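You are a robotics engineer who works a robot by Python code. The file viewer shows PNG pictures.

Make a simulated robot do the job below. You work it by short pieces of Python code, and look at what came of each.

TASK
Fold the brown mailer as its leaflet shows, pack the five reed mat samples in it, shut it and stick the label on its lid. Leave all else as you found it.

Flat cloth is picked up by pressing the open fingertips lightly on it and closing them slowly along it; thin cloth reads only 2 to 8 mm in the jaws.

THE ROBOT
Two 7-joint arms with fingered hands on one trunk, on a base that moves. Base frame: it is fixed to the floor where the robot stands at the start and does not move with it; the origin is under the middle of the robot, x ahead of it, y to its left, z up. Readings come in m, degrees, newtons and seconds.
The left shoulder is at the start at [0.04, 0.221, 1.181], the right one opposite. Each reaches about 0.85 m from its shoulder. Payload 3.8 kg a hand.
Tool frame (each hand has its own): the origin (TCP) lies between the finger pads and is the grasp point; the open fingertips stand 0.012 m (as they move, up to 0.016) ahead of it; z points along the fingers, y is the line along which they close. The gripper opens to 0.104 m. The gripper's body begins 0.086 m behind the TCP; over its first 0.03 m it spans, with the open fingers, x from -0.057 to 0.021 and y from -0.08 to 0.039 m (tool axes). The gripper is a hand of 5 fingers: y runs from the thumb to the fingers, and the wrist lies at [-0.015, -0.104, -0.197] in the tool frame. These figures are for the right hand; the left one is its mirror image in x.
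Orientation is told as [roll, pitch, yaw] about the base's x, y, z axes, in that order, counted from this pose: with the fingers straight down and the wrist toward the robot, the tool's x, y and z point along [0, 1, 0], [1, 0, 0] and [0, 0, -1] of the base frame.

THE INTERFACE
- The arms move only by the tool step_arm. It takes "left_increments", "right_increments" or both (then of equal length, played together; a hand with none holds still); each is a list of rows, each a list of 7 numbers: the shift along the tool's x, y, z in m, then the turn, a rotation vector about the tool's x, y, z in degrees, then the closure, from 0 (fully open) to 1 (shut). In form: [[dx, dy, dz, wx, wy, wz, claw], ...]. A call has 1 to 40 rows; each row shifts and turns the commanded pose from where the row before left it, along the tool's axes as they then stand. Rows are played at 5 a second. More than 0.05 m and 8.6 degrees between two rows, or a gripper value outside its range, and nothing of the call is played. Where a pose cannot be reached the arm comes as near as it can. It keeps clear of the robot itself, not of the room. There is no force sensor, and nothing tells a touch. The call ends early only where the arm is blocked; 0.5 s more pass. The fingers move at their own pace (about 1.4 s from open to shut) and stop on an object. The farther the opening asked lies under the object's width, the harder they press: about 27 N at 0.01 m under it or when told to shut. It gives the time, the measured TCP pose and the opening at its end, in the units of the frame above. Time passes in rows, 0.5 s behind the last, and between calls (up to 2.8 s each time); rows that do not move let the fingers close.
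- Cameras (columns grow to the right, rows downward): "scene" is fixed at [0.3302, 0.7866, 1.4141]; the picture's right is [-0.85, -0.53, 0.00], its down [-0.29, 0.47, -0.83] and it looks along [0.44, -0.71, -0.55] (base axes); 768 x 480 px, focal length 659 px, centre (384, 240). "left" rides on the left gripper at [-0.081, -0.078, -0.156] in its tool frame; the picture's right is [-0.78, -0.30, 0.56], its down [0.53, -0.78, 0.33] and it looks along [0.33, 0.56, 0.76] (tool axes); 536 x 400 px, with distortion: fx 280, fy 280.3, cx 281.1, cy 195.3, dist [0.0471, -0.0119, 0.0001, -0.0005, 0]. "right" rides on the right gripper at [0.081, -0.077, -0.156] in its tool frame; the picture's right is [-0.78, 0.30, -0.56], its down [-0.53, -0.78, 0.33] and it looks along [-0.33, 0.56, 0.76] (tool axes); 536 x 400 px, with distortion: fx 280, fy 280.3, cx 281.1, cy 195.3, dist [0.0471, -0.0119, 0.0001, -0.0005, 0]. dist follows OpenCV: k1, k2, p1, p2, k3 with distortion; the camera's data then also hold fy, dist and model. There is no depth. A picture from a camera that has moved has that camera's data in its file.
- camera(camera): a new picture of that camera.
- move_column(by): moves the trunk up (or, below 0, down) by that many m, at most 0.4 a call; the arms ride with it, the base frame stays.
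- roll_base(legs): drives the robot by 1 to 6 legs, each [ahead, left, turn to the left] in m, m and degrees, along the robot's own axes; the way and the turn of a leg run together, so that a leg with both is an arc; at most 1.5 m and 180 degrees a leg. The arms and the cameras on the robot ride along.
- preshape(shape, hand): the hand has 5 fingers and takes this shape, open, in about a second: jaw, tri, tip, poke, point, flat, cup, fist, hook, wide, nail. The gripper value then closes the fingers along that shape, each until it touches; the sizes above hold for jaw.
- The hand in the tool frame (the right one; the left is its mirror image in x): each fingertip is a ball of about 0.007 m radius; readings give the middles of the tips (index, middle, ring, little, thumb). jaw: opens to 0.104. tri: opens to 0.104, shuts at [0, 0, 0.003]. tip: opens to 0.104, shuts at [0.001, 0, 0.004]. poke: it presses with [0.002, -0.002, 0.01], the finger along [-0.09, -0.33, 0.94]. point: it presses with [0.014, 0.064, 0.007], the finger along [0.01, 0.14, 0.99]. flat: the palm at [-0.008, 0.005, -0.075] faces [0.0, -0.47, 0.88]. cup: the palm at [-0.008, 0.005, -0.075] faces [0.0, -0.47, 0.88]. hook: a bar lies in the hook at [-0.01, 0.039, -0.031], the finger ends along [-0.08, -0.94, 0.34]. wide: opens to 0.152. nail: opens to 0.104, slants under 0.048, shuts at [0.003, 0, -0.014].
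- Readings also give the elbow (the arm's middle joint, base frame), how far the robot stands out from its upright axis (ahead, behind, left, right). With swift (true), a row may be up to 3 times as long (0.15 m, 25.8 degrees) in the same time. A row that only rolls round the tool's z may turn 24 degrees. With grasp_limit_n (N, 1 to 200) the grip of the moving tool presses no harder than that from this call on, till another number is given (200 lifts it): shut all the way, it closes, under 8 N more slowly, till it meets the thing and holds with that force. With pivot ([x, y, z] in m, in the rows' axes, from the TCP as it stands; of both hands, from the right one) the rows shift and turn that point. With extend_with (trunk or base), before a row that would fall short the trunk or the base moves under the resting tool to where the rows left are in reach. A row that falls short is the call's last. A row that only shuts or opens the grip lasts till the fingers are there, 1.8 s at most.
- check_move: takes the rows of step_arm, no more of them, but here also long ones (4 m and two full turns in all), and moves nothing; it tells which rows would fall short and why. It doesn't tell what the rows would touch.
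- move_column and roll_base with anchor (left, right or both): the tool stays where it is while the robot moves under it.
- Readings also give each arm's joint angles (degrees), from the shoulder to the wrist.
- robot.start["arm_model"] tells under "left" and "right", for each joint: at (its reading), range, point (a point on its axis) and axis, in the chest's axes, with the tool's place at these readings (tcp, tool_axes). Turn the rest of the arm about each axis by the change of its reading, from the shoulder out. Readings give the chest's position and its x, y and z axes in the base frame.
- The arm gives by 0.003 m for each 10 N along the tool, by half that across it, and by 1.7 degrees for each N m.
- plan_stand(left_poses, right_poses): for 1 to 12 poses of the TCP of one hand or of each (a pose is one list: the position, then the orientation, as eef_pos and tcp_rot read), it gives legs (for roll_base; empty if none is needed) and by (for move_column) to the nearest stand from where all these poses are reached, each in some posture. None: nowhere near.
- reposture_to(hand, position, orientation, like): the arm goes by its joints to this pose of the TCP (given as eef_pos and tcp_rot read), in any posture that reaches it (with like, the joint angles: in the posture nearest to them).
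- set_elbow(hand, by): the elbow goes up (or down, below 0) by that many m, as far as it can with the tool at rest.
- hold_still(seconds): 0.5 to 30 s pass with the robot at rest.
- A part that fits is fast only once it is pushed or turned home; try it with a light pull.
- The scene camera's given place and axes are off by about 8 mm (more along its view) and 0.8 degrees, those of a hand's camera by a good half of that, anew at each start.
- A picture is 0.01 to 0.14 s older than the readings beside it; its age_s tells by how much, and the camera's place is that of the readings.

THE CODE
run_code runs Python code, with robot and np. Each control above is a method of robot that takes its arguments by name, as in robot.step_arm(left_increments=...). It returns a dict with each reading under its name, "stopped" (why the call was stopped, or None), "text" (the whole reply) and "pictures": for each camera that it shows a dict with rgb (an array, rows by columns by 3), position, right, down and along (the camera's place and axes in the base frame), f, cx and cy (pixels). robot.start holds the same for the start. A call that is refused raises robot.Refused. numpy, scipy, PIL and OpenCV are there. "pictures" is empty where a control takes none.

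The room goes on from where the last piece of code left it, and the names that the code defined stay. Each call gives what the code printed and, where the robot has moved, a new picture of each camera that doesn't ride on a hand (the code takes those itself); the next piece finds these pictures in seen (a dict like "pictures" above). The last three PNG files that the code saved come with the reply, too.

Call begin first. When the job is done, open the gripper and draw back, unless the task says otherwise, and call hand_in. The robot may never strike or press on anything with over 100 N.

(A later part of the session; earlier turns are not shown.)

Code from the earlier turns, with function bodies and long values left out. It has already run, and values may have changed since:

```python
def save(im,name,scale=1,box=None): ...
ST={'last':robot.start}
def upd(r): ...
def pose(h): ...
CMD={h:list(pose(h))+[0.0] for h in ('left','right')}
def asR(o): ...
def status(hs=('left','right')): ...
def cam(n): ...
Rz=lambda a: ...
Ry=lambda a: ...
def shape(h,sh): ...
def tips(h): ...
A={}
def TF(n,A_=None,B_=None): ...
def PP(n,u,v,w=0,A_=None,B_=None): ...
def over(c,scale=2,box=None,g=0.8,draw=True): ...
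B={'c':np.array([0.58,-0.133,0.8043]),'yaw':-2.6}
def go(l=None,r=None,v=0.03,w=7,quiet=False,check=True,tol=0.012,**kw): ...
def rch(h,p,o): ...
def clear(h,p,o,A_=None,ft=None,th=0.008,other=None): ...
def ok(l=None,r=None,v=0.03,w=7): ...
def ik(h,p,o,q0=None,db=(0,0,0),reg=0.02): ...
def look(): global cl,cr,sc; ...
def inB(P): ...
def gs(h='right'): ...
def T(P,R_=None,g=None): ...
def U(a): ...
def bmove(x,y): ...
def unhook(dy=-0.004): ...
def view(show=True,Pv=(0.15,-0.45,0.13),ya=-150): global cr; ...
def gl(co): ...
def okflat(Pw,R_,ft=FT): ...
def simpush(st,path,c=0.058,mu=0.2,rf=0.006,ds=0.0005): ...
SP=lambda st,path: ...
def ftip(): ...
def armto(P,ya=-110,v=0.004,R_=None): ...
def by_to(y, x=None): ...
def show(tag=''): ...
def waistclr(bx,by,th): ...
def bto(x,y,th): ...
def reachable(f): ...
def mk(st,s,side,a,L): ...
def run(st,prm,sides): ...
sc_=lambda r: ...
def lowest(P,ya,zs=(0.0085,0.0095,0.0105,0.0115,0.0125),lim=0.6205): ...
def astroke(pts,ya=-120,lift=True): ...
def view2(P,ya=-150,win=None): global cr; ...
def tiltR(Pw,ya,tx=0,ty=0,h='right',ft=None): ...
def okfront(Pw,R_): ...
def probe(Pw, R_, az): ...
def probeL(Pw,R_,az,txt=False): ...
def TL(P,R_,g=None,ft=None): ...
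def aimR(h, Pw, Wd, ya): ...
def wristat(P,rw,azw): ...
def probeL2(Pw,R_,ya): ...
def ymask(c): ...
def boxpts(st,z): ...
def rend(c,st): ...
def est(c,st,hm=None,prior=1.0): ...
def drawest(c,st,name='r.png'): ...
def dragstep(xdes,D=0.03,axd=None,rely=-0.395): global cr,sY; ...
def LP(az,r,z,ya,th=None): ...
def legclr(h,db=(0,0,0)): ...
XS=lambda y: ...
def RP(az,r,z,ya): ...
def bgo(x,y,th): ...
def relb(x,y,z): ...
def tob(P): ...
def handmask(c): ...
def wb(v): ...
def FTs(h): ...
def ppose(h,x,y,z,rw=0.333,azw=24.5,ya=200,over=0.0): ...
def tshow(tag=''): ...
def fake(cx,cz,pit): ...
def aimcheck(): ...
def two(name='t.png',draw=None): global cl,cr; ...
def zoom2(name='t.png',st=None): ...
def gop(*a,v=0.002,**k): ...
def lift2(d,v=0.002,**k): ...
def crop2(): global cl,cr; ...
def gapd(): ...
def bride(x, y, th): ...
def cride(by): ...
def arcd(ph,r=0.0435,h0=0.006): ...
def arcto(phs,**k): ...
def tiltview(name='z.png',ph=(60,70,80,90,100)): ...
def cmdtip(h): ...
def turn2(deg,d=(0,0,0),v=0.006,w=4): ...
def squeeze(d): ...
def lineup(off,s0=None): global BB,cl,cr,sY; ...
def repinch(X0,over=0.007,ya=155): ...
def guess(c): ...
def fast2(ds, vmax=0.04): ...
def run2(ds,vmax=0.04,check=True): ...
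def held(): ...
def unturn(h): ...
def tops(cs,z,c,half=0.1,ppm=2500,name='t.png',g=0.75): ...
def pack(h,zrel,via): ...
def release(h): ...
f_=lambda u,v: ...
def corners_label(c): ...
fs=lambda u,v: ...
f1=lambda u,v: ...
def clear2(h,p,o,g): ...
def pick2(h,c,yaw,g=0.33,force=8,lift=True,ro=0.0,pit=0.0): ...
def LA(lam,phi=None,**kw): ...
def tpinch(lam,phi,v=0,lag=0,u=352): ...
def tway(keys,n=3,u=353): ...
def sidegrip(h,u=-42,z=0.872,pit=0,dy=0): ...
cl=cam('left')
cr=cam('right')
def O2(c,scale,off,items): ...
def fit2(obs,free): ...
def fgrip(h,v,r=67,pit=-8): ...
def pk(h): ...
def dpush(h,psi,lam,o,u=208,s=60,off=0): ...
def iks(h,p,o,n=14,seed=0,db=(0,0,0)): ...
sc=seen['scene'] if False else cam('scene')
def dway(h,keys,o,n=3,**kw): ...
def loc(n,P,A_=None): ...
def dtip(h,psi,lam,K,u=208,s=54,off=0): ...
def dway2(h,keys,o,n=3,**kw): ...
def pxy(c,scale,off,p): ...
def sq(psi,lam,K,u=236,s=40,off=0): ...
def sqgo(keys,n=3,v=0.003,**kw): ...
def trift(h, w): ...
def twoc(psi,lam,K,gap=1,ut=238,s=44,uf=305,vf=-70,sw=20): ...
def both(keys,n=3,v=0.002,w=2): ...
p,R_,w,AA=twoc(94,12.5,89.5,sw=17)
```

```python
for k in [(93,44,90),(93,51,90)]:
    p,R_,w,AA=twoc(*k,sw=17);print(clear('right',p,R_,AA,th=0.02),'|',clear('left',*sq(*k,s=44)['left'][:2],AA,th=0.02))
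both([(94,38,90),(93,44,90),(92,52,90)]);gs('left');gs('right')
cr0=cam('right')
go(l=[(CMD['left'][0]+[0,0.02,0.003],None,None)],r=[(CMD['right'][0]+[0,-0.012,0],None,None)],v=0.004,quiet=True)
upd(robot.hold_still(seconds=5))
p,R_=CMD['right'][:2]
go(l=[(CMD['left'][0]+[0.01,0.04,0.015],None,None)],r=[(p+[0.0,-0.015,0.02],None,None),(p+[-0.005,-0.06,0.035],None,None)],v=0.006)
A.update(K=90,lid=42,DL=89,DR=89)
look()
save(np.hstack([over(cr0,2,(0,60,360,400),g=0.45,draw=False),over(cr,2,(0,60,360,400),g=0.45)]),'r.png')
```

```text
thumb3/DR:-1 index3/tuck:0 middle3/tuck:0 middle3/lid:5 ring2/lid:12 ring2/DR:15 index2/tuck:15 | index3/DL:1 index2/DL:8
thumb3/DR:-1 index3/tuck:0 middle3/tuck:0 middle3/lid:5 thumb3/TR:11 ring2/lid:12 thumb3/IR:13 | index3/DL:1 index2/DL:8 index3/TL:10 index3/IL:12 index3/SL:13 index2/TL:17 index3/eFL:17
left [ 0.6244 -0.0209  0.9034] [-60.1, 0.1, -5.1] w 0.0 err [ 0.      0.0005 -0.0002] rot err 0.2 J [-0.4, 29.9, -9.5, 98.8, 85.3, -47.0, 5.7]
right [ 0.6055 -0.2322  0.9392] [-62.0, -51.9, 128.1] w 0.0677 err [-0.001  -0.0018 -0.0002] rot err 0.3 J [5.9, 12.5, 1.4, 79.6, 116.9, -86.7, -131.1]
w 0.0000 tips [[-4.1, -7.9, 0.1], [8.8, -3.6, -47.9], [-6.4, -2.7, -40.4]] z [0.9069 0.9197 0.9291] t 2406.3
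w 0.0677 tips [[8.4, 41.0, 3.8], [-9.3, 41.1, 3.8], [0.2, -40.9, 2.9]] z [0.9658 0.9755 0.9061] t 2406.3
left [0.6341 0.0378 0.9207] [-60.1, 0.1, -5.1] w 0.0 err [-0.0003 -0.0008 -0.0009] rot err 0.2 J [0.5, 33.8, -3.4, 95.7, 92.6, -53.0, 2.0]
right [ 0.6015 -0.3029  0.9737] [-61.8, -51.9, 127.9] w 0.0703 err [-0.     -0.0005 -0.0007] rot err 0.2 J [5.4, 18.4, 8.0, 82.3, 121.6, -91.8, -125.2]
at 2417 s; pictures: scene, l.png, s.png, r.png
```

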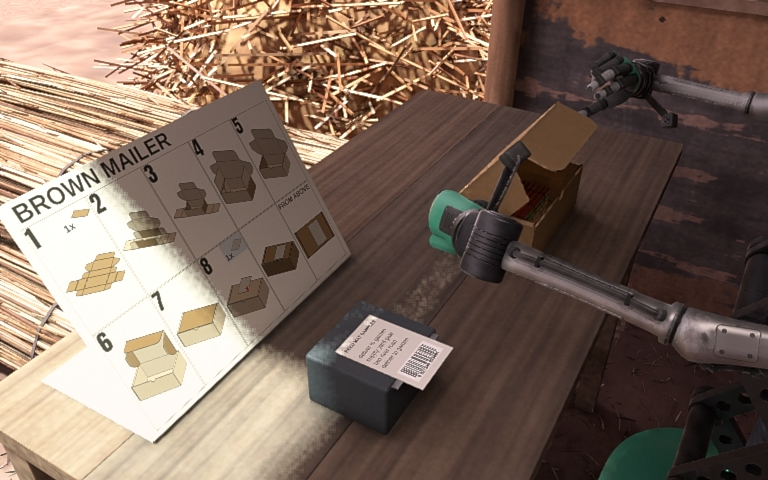

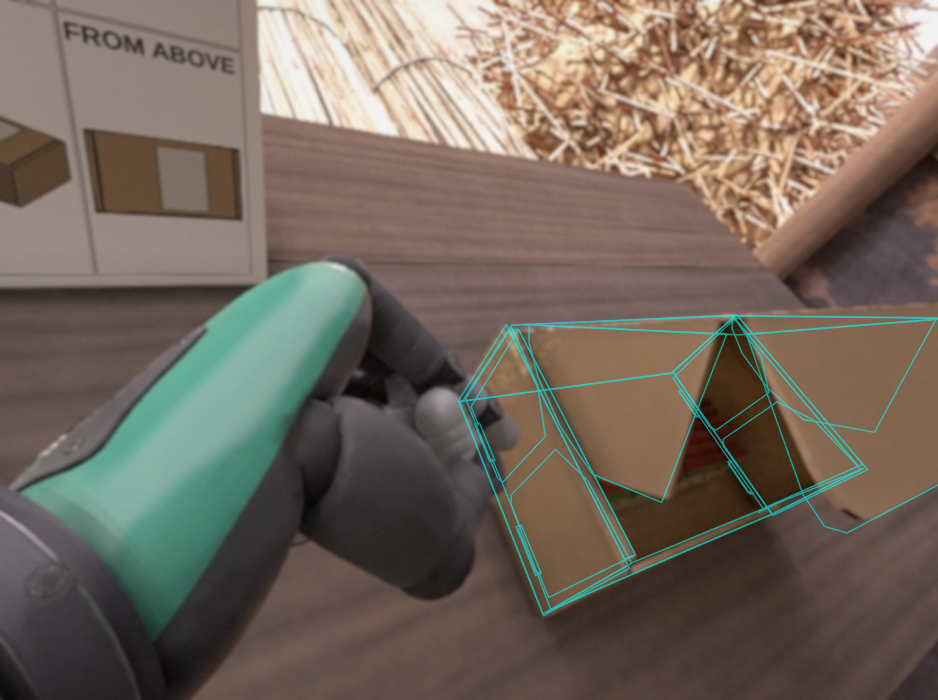

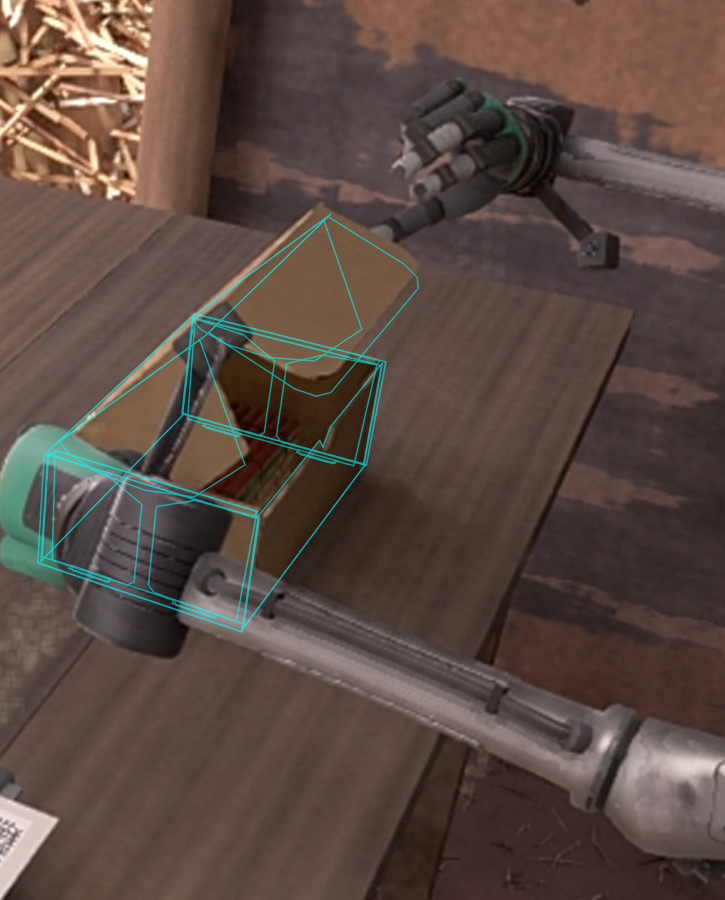

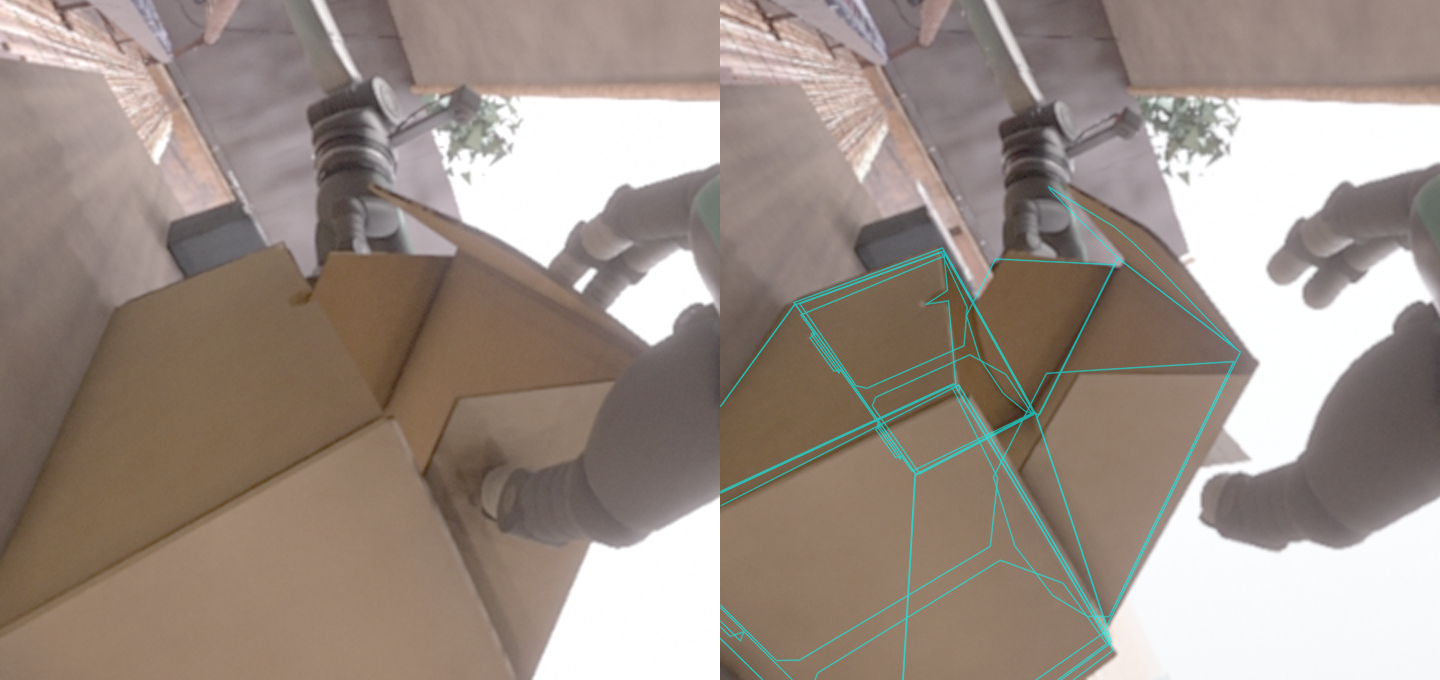

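```python
A.update(K=90,lid=39.5,tuck=68)
TC=np.array([[0.0087,0.006,0.004],[-0.0087,0.006,0.004],[-0.025,-0.007,-0.056],[-0.036,-0.008,-0.061],[0,-0.008,0.0025]])
def tc(h): return TC*(np.array([-1,1,1]) if h=='left' else 1)
def touch(h,n,u,v,R_,AA,gap=0,ft=None):
    ft=tc(h) if ft is None else ft
    T_=TF(n,AA);nrm=-T_[:3,2];P=PP(n,u,v,-2.4,AA)
    d=(ft[[0,1,4]]@R_.T)@nrm
    return P+nrm*(0.007+gap/1000-d.min())
def AAof(th,phi,K): return dict(A,K=K,lid=180-th-K,tuck=phi)
def poseA(th,K=90,gap=0,u=232,v=15,tilt=None):
    t=min(th,18) if tilt is None else tilt
    R_=Rz(B['yaw'])@Ry(t)@asR([0,-8,-90])
    return touch('left','lid',u,v,R_,AAof(th,100,K),gap),R_,None
def poseB(th,phi,K=90,gap=0,s=40,v=-25,pit=-62):
    R_=asR([0,pit,B['yaw']])
    return touch('right','tuck',288.5+s,v,R_,AAof(th,phi,K),gap),R_,None
qa=np.array([30,36,-35,86,87,-71,-68.]);qb=np.array([30,25,-70,100,-70,-70,90.])
for th,phi in [(50,68),(36,68),(36,85),(36,105),(27,104),(10,95),(0,90)]:
    AA=AAof(th,phi,90);pa,Ra,_=poseA(th);pb,Rb,_=poseB(max(th,27),phi)
    qa,ea,ma=ik('left',pa,Ra,qa);qb,eb,mb=ik('right',pb,Rb,qb)
    print(th,phi,'A',pa.round(3),rch('left',pa,Ra),qa.round(0),round(ma),clear('left',pa,Ra,AA,ft=tc('left'),th=0.02,other=(pb,Rb)))
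    if th>=27: print('   B',pb.round(3),rch('right',pb,Rb),qb.round(0),round(mb),clear('right',pb,Rb,AA,ft=tc('right'),th=0.02),'tip',inB(PP('tuck',364,0,-2.4,AA)),'F',inB(PP('F',-153,30,0,AA)))
```

```text
50 68 A [ 0.68  -0.123  0.959] 0.579 [ 64.  18. -61.  54. 105. -80. -58.] 35 index3/lid:0 thumb3/lid:4 middle3/lid:9 index2/lid:12
   B [ 0.588 -0.163  0.995] 0.371 [ -0.  25. -57. 118. -86. -61.  89.] 26 thumb3/tuck:-1 middle3/tuck:9 index3/tuck:9 thumb2/tuck:11 tip [-89.3  -0.  165.9] F [-69.4  30.   83. ]
36 68 A [ 0.663 -0.123  0.946] 0.566 [ 61.  21. -61.  60. 104. -78. -56.] 37 index3/lid:0 thumb3/lid:2 middle3/lid:5 index2/lid:14 middle2/lid:18
   B [ 0.567 -0.163  0.959] 0.389 [ -2.  26. -60. 114. -92. -64.  96.] 30 thumb3/tuck:0 middle3/tuck:6 index3/tuck:6 thumb2/tuck:16 tip [-104.5   -0.   124.9] F [-69.4  30.   83. ]
36 85 A [ 0.663 -0.123  0.946] 0.566 [ 61.  21. -61.  60. 104. -78. -56.] 37 index3/lid:0 thumb3/lid:2 middle3/lid:5 index2/lid:14 middle2/lid:18
   B [ 0.572 -0.163  0.946] 0.402 [ -1.  26. -61. 111. -92. -64.  98.] 33 thumb3/tuck:0 middle3/tuck:2 index3/tuck:2 middle2/tuck:16 index2/tuck:18 thumb2/tuck:20 tip [-90.6  -0.  107.4] F [-69.4  30.   83. ]
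36 105 A [ 0.663 -0.123  0.946] 0.566 [ 61.  21. -61.  60. 104. -78. -56.] 37 index3/lid:0 thumb3/lid:2 middle3/lid:5 index2/lid:14 middle2/lid:18
   B [ 0.581 -0.163  0.935] 0.414 [  1.  25. -61. 108. -92. -64. 100.] 36 middle3/tuck:0 index3/tuck:0 thumb3/tuck:3 middle2/tuck:8 index2/tuck:11 middle2/lid:16 middle3/lid:16 tip [-68.5  -0.   93.2] F [-69.4  30.   83. ]
27 104 A [ 0.654 -0.123  0.936] 0.56 [ 59.  22. -61.  63. 103. -77. -56.] 38 index3/lid:0 thumb3/lid:0 middle3/lid:3 index2/lid:15 middle2/lid:15
   B [ 0.574 -0.163  0.913] 0.429 [  1.  25. -62. 104. -94. -65. 104.] 40 middle3/tuck:0 index3/tuck:0 thumb3/tuck:5 middle2/tuck:5 index2/tuck:8 thumb3/F:11 middle2/lid:14 tip [-69.6  -0.   71.8] F [-69.4  30.   83. ]
10 95 A [ 0.643 -0.123  0.914] 0.531 [ 53.  27. -60.  74.  97. -70. -56.] 45 thumb3/lid:0 middle3/lid:0 index3/lid:0 middle2/lid:13 index2/lid:15
0 90 A [ 0.64  -0.123  0.901] 0.502 [ 48.  31. -58.  84.  89. -63. -57.] 52 thumb3/lid:-1 index3/lid:0 middle3/lid:0 index1/HAND:12 middle2/lid:13 index2/HAND:15 index2/lid:15
at 2417 s; pictures: none, as the robot has not moved
```

```python
go(l=[([0.64,0.07,0.98],None,None)],r=[([0.58,-0.34,0.99],None,None)],quiet=True)
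shape('left','tri')
go(l=[(None,None,1.0)],r=[(None,None,1.0)],grasp_limit_n=25,quiet=True);gs('left');gs('right')
pa,Ra,_=poseA(50.5,gap=8);pb,Rb,_=poseB(38,68,gap=35)
wl=[([0.67,0.04,1.02],Ra,None),(pa+[0.005,0,0.04],Ra,None),(pa,Ra,None)]
wr=[([0.55,-0.33,0.99],[0,-55,40],None),([0.52,-0.26,0.97],Rb,None),([0.51,-0.165,0.96],Rb,None)]
print(ok(l=wl),ok(r=wr))
go(r=wr,w=6);go(l=wl,v=0.02,w=6)
print(ST['last']['left_elbow'],ST['last']['right_elbow'])
look()
```

```text
w 0.0000 tips [[-8.6, 2.5, 3.1], [8.6, -0.7, 1.9], [0.1, -1.4, 0.9]] z [0.9858 0.9715 0.9794] t 2424.2
w 0.0001 tips [[10.7, 1.7, 3.5], [-8.8, -0.6, 1.6], [1.3, -0.9, 1.2]] z [0.9834 0.9927 0.9871] t 2424.2
True False
Traceback (most recent call last):
  File "code373", line 8, in <module>
    go(r=wr,w=6);go(l=wl,v=0.02,w=6)
    ~~^^^^^^^^^^
  File "code22", line 9, in go
    if 'every row is in reach' not in t: raise Short(t[:900])
                                         ^^^^^^^^^^^^^^^^^^^^
Short: right hand would fall short: row 16, 17, 18, 19, 20 (row 16: the arm would meet the robot's body; short by 0.011 m and 6.0 degrees; another posture of the arm reaches the last pose; with extend_with the robot looks for a place from which the rows are in reach)
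right fingertips at the last pose, as now bent (base frame): [[0.513, -0.155, 0.96], [0.511, -0.174, 0.959], [0.45, -0.191, 0.986], [0.445, -0.203, 0.987], [0.51, -0.164, 0.959]]
at 2424 s; pictures: scene
```

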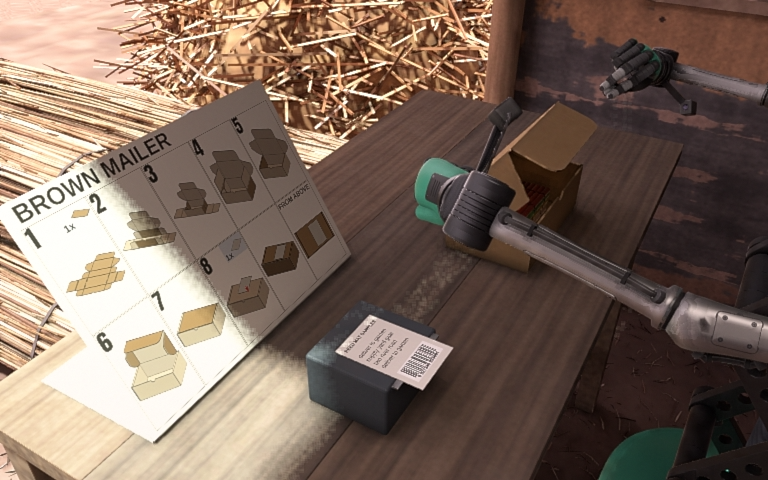

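```python
TC[0]=[0.009,0.002,0.0033];TC[1]=[-0.0087,-0.0006,0.0018];TC[4]=[0.0007,-0.001,0.001]
def poseB(th,phi,K=90,gap=0,s=42,v=-20,pit=-66,yw=22):
    R_=asR([0,pit,B['yaw']+yw])
    return touch('right','tuck',288.5+s,v,R_,AAof(th,phi,K),gap),R_,None
for yw in (15,25,35):
    pb,Rb,_=poseB(38,68,gap=15,yw=yw)
    wr=[([0.56,-0.33,0.99],[0,-60,45],None),([0.545,-0.26,0.98],Rb,None),(pb,Rb,None)]+[poseB(t,p_,yw=yw) for t,p_ in [(36,68),(36,85),(36,105),(27,104)]]
    print(yw,pb.round(3),ok(r=wr,w=6),[clear('right',*poseB(t,p_,yw=yw)[:2],AAof(t,p_,90),ft=tc('right'),th=0.015) for t,p_ in [(36,68),(27,104)]])
```

```text
15 [ 0.562 -0.158  0.974] False ['middle3/tuck:0 thumb3/tuck:1 index3/tuck:3 thumb2/tuck:15', 'middle3/tuck:0 index3/tuck:3 thumb3/tuck:3 middle2/tuck:5 index2/tuck:11']
25 [ 0.561 -0.158  0.974] True ['middle3/tuck:0 thumb3/tuck:2 index3/tuck:4 thumb2/tuck:15', 'middle3/tuck:0 thumb3/tuck:4 middle2/tuck:5 index3/tuck:6 index2/tuck:14']
35 [ 0.561 -0.158  0.975] True ['middle3/tuck:0 thumb3/tuck:3 index3/tuck:6 thumb2/tuck:15', 'middle3/tuck:0 middle2/tuck:4 thumb3/tuck:5 index3/tuck:8']
at 2424 s; pictures: scene
```

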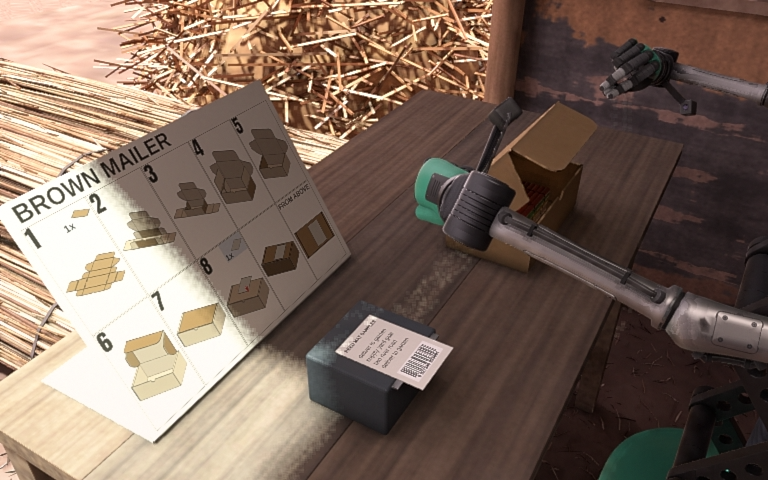

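```python
def poseB(th,phi,K=90,gap=0,s=42,v=-10,pit=-66,yw=25):
    R_=asR([0,pit,B['yaw']+yw])
    return touch('right','tuck',288.5+s,v,R_,AAof(th,phi,K),gap),R_,None
pb,Rb,_=poseB(37,68,gap=15)
go(r=[([0.56,-0.33,0.99],[0,-60,45],None),([0.545,-0.28,0.98],Rb,None)],w=6)
pa,Ra,_=poseA(50.5,gap=8)
go(l=[([0.67,0.04,1.02],Ra,None),(pa+[0.005,0,0.04],Ra,None),(pa,Ra,None)],v=0.02,w=6)
go(l=[poseA(t) for t in (50,46,42,37)],v=0.0025);gs('left')
print(ST['last']['left_elbow'],ST['last']['right_elbow'])
A.update(AAof(38,68,90))
look()
```

```text
right [ 0.5445 -0.2796  0.9803] [-0.4, -66.1, 25.1] w 0.0001 err [-0.0005  0.0004  0.0003] rot err 0.3 J [-38.7, -0.4, 5.0, 124.6, 126.7, -34.7, -121.9]
left [ 0.6861 -0.125   0.9628] [-18.2, -7.6, -87.6] w 0.0 err [-0.0012 -0.0024 -0.0014] rot err 0.0 J [56.9, 9.9, -38.1, 51.9, 83.5, -90.8, -57.5]
left [ 0.6653 -0.124   0.9477] [-18.2, -7.6, -87.6] w 0.0 err [ 0.0007 -0.0014  0.0005] rot err 0.0 J [51.5, 12.6, -38.0, 60.1, 83.1, -89.6, -55.0]
w 0.0000 tips [[-8.6, 1.0, 2.3], [8.6, -0.7, 1.9], [0.1, -1.4, 0.9]] z [0.9483 0.9432 0.9466] t 2435.9
[0.4291, 0.1286, 1.0952] [0.0248, -0.3622, 1.0277]
at 2436 s; pictures: scene, l.png, r.png, s.png
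```

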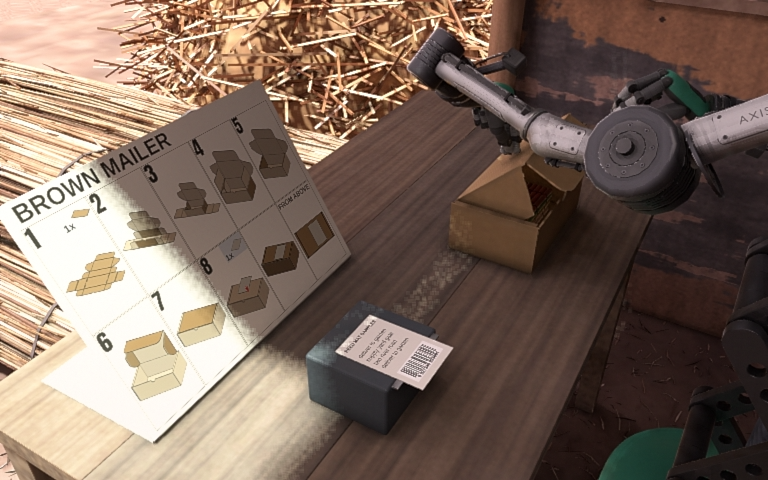

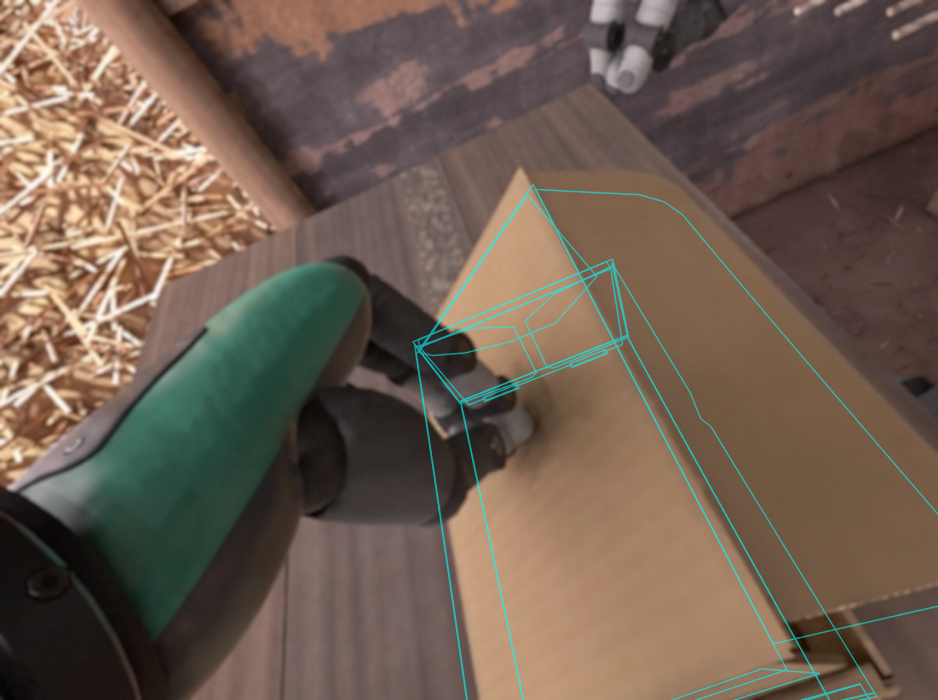

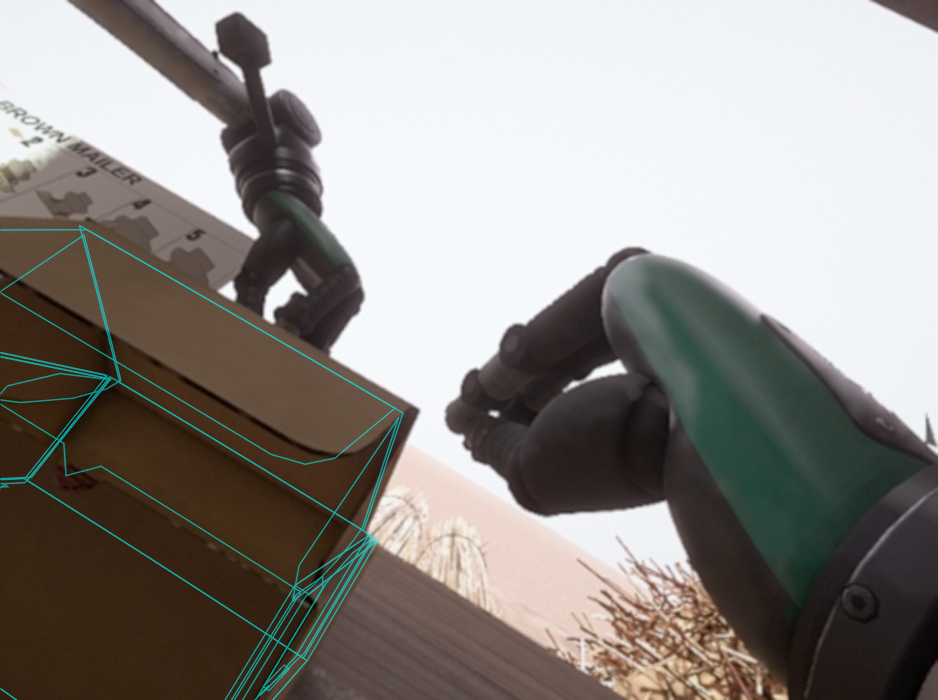

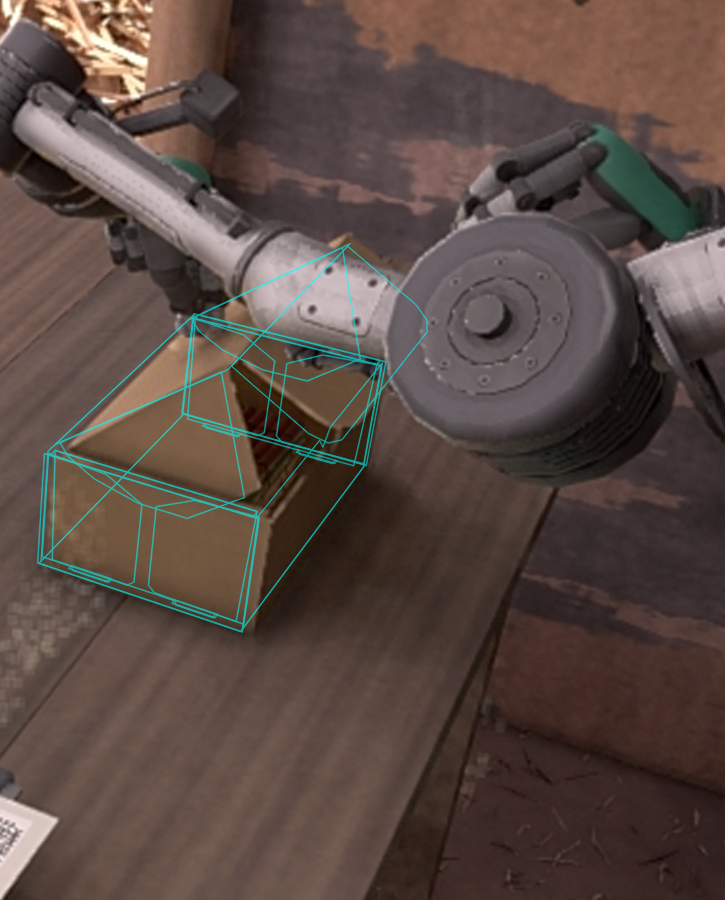

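```python
save(over(cr,4,(0,100,260,400),g=0.45,draw=False),'r.png');save(over(cl,3.5,(230,80,536,400),g=0.5,draw=False),'l.png');save(over(sc,6,(435,100,600,285),g=0.55,draw=False),'s.png')
```

```text
at 2436 s; pictures: r.png, l.png, s.png
```

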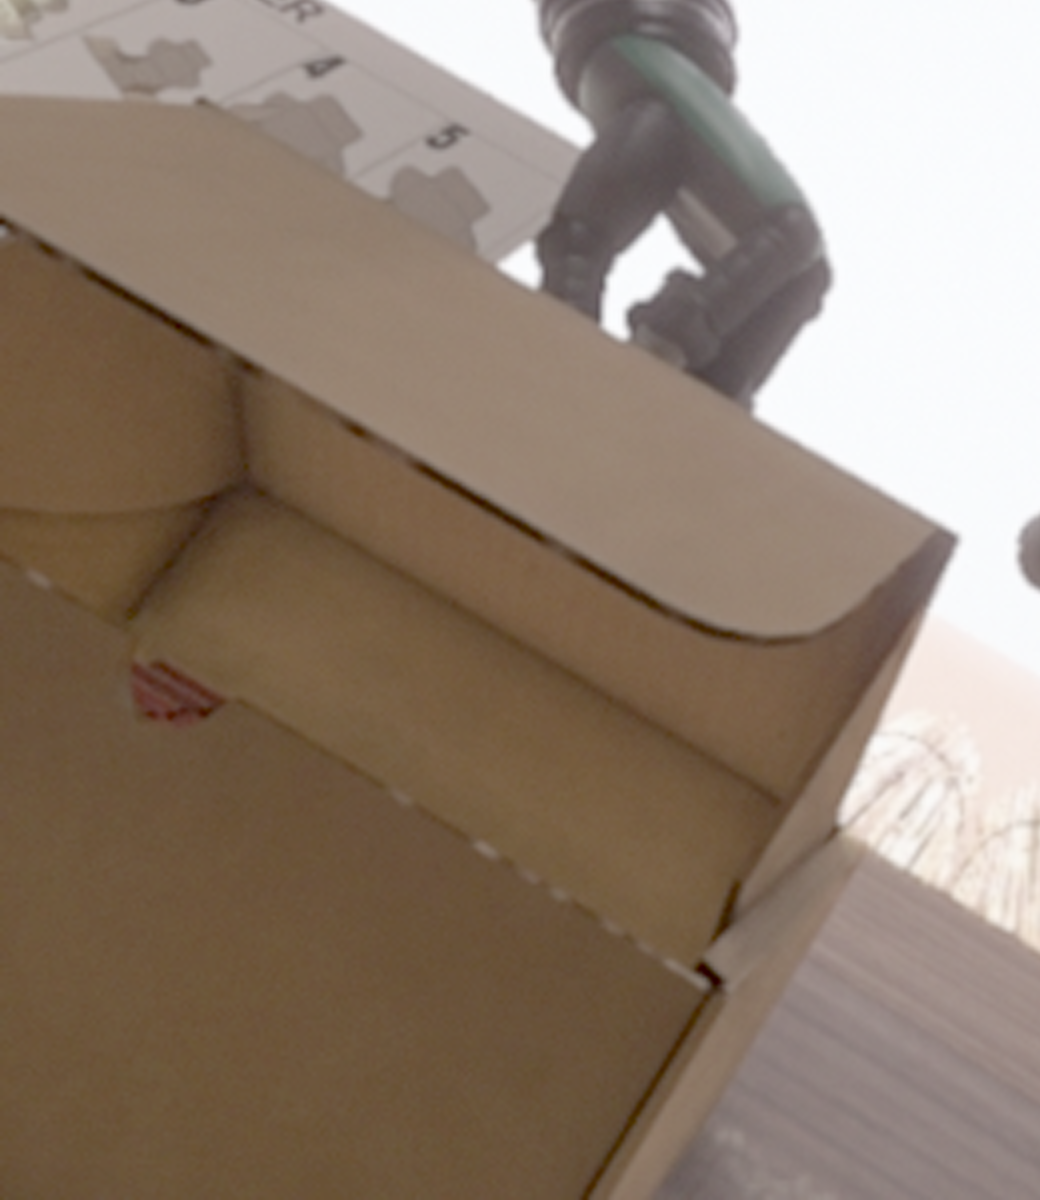

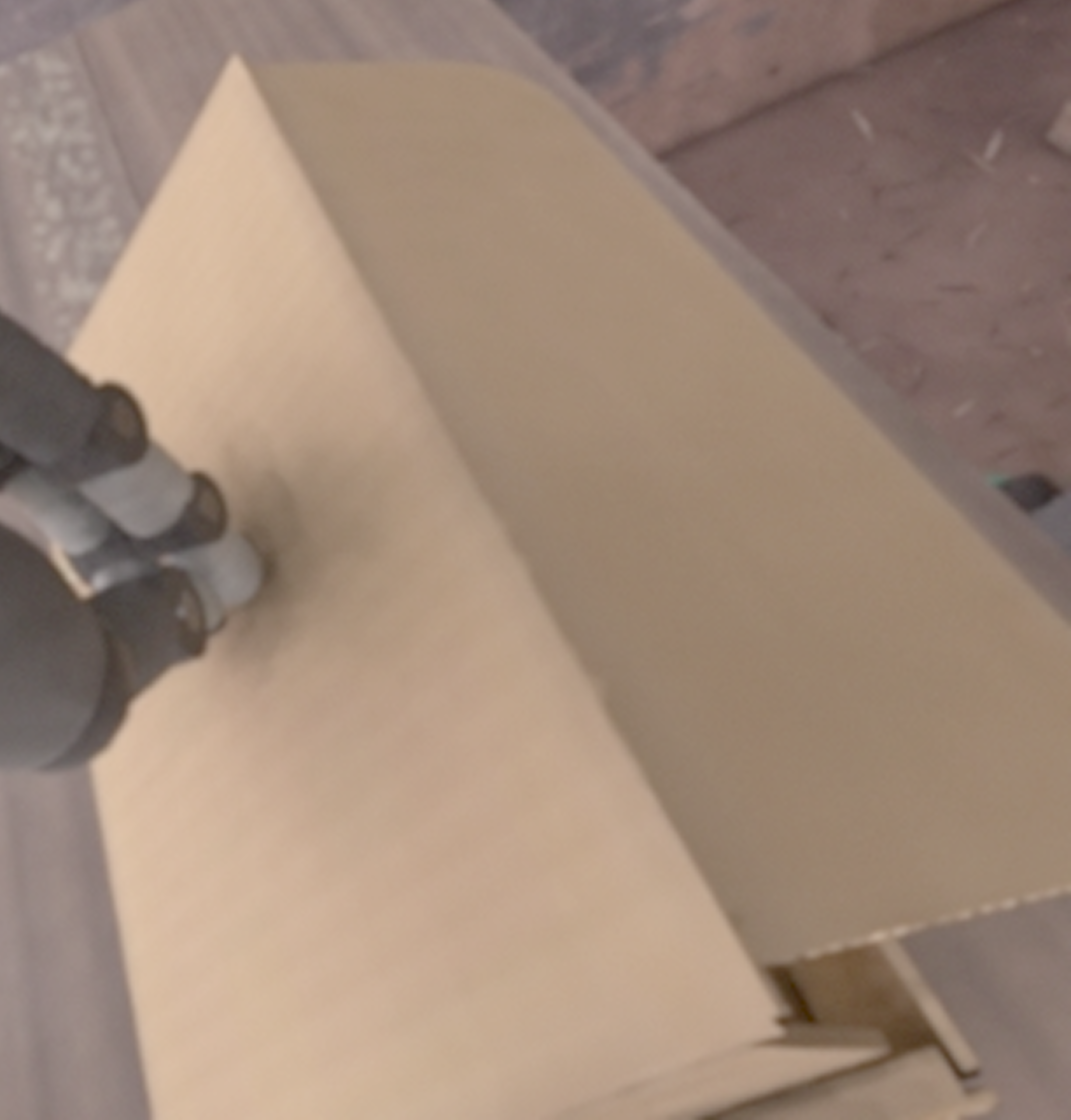

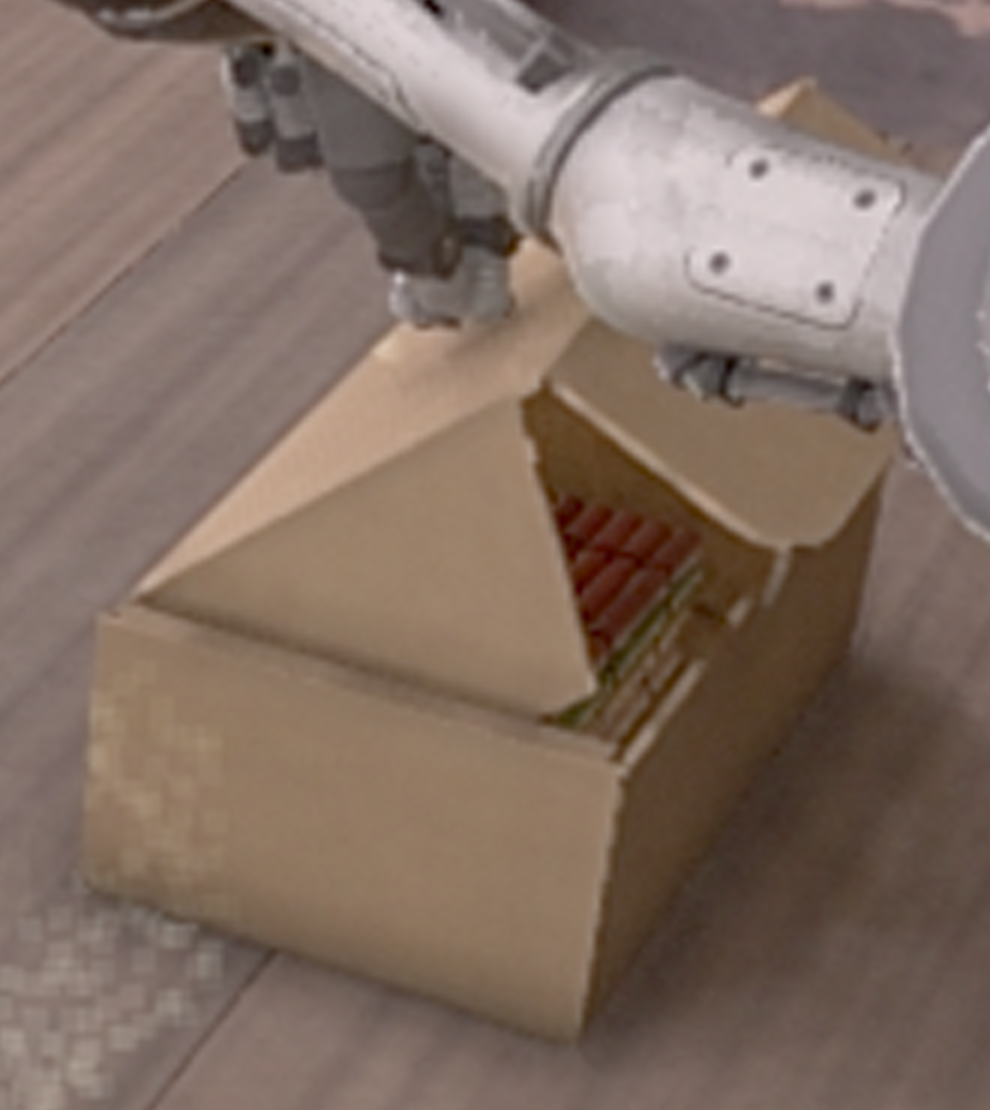

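```python
oR=O2(cr,4,(0,100),[('lid',288.5,-105,-2,958,538),('lid',288.5,105,-2,200,100),('tuck',359,-94,-1,765,642),('F',-153,-114,-1,712,987),('DR',255,-179,-1,738,882),('lid',153.5,105,0,250,482)])
oL=O2(cl,3.5,(230,80),[('lid',288.5,-105,-2,237,55),('lid',288.5,105,-2,785,1035),('DL',255,179,-2,888,1052),('F',-153,114,-1,970,1070),('tuck',359,-94,-2,505,70),('SL',-71,200,-2,995,1105)])
oS=O2(sc,6,(435,100),[('lid',288.5,-105,-2,805,78),('lid',288.5,105,-2,545,385),('DL',255,179,-2,595,690),('SL',71,117,-2,80,882),('SL',-71,117,-2,578,1048),('SL',-71,200,-2,615,770),('SL',71,200,-2,102,615),('F',-153,114,-1,625,768),('lid',153.5,105,-2,135,592),('tuck',359,94,-2,805,542)])
r_=fit2(oR+oL+oS,['x','y','yaw','K','F','lid','tuck']);print(r_.round(1).T);print('theta',180-A['K']-A['lid'])
print(loc('lid',tips('left')[[0,1,4]]))
r_=fit2(oL+oS,['x','y','yaw','K','F','lid','tuck']);print('theta',180-A['K']-A['lid'])
print(loc('lid',tips('left')[[0,1,4]]))
```

```text
{'x': 64.64, 'y': -13.98, 'yaw': 1.94, 'K': 92.49, 'F': 90.13, 'lid': 46.59, 'tuck': 67.43} lam 49.1 res [3.3 1.7 4.6 5.7 4.2 3.  3.1 7.9 6.  1.  2.9 0.8 0.6 1.4 1.3 0.8 1.7 0.8 1.7 1.8 1.3 0.7]
[[-1.8  0.3 -1.8 -0.6 -4.   0.5 -0.6  0.3 -1.3  0.1  2.   0.4 -0.2 -1.   0.2 -0.8 -0.3  0.5 -1.6 -0.1 -1.3 -0.6]
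 [-2.8 -1.7 -4.2 -5.6 -1.3 -3.   3.1 -7.9 -5.9 -1.   2.1 -0.7 -0.6 -1.   1.2 -0.2 -1.6 -0.5  0.5 -1.8 -0.1 -0.1]]
theta 40.91992892312527
[[235.4  14.1  -9.2]
 [219.6  15.3 -16.1]
 [227.7  16.4 -13.6]]
{'x': 64.61, 'y': -13.92, 'yaw': 1.75, 'K': 92.52, 'F': 90.35, 'lid': 46.14, 'tuck': 66.93} lam 48.7 res [2.7 5.5 4.5 1.  3.  1.7 0.9 2.  0.9 0.9 1.5 0.4 1.8 1.7 1.4 1.2]
theta 41.33998464267169
[[235.2  13.6  -8.8]
 [219.4  14.8 -15.8]
 [227.6  15.9 -13.3]]
at 2436 s; pictures: none, as the robot has not moved
```

```python
B['c'][:2]=[0.6462,-0.1395];B['yaw']=1.85;A.update(K=92.5,lid=46.5,tuck=67)
pb,Rb,_=poseB(41,67,92.5,gap=14)
wr=[([pb[0]-0.004,-0.26,pb[2]+0.008],Rb,None),(pb,Rb,None)]
for w_ in wr: print(clear('right',w_[0],w_[1],th=0.02,other=pose('left')))
go(r=wr,v=0.015)
go(r=[poseB(41,ph,92.5) for ph in (67,75,85,96)],v=0.0025);gs('right')
A.update(AAof(40,93,92))
look();status()
```

```text
middle3/tuck:14 thumb3/tuck:16 index3/tuck:18
right [ 0.5612 -0.1523  0.9825] [-0.3, -66.2, 27.1] w 0.0001 err [-0.0004 -0.0001  0.0006] rot err 0.2 J [-32.7, -1.8, -15.8, 120.2, 129.4, -21.5, -138.7]
right [ 0.5743 -0.152   0.9497] [-0.4, -66.1, 27.2] w 0.0001 err [-0.001  -0.0002 -0.0004] rot err 0.2 J [-28.7, -1.4, -15.1, 112.5, 138.0, -24.2, -146.3]
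w 0.0001 tips [[10.1, 1.9, 4.9], [-8.3, 0.0, 2.6], [0.9, 0.0, 0.2]] z [0.9494 0.9487 0.9496] t 2442.0
left [ 0.6645 -0.1247  0.9474] [-18.3, -7.6, -87.6] w 0.0 err [-0.0001 -0.0021  0.0002] rot err 0.1 J [51.4, 12.5, -38.1, 59.9, 83.0, -89.5, -55.3]
right [ 0.5743 -0.152   0.9497] [-0.4, -66.1, 27.2] w 0.0001 err [-0.001  -0.0002 -0.0004] rot err 0.2 J [-28.7, -1.4, -15.1, 112.5, 138.0, -24.2, -146.3]
at 2442 s; pictures: scene, l.png, r.png, s.png
```

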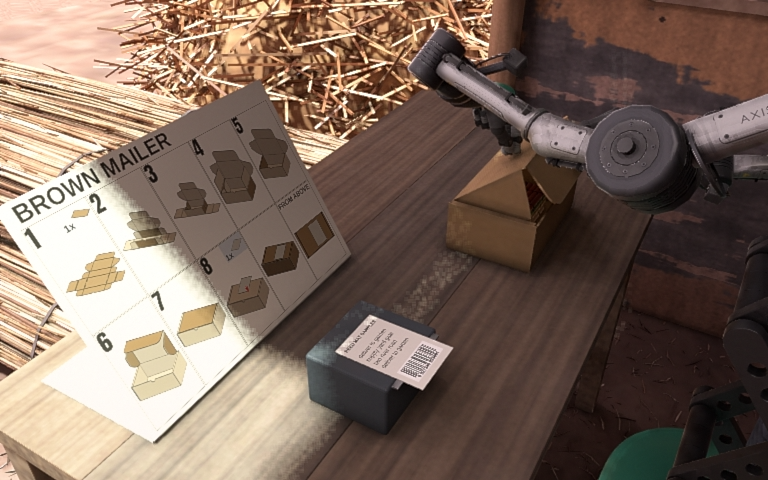

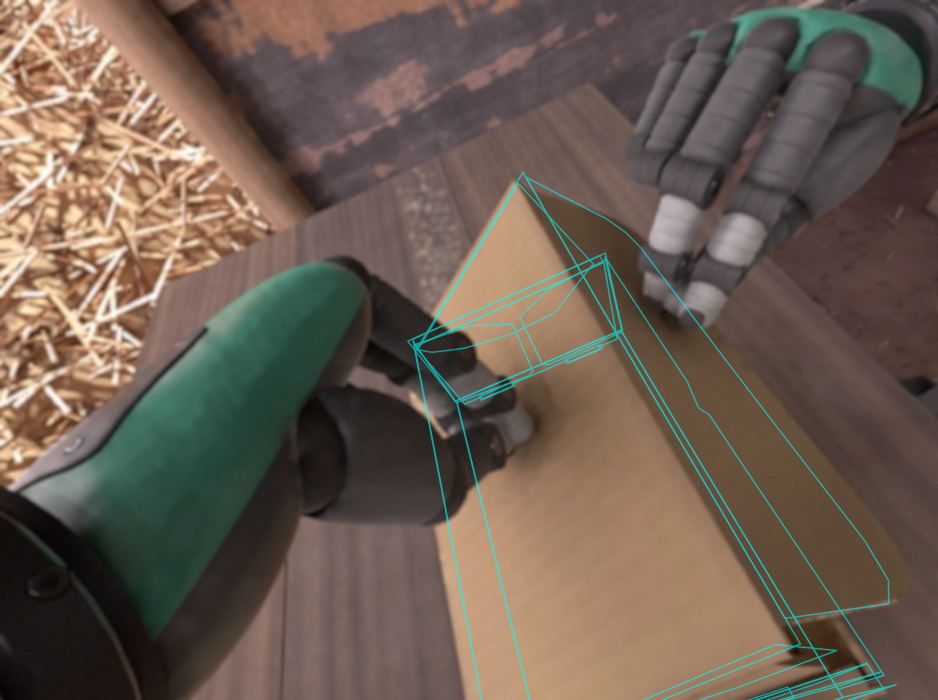

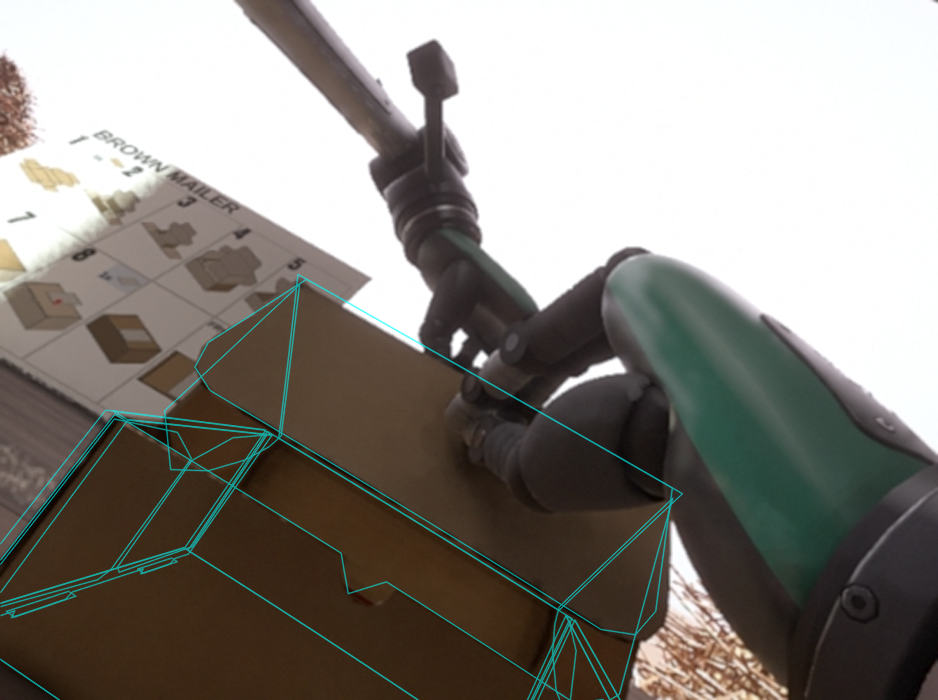

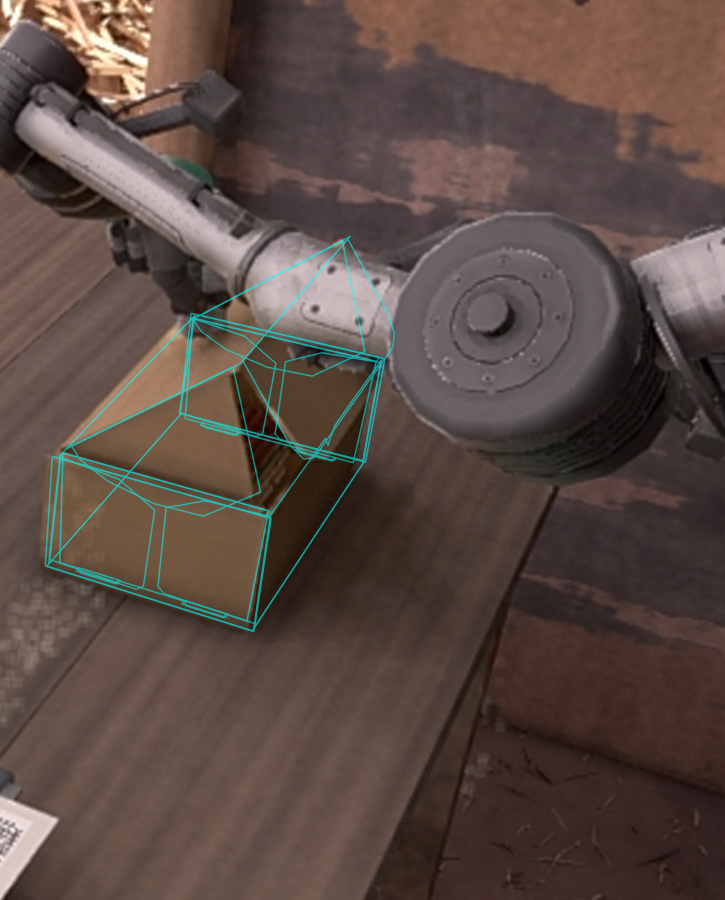

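```python
def zooms():
    save(over(cr,3,(0,130,420,400),g=0.45,draw=False),'r.png');save(over(cl,3.5,(230,80,536,400),g=0.5,draw=False),'l.png');save(over(sc,6,(435,100,600,285),g=0.55,draw=False),'s.png')
zooms()
```

```text
at 2442 s; pictures: r.png, l.png, s.png
```

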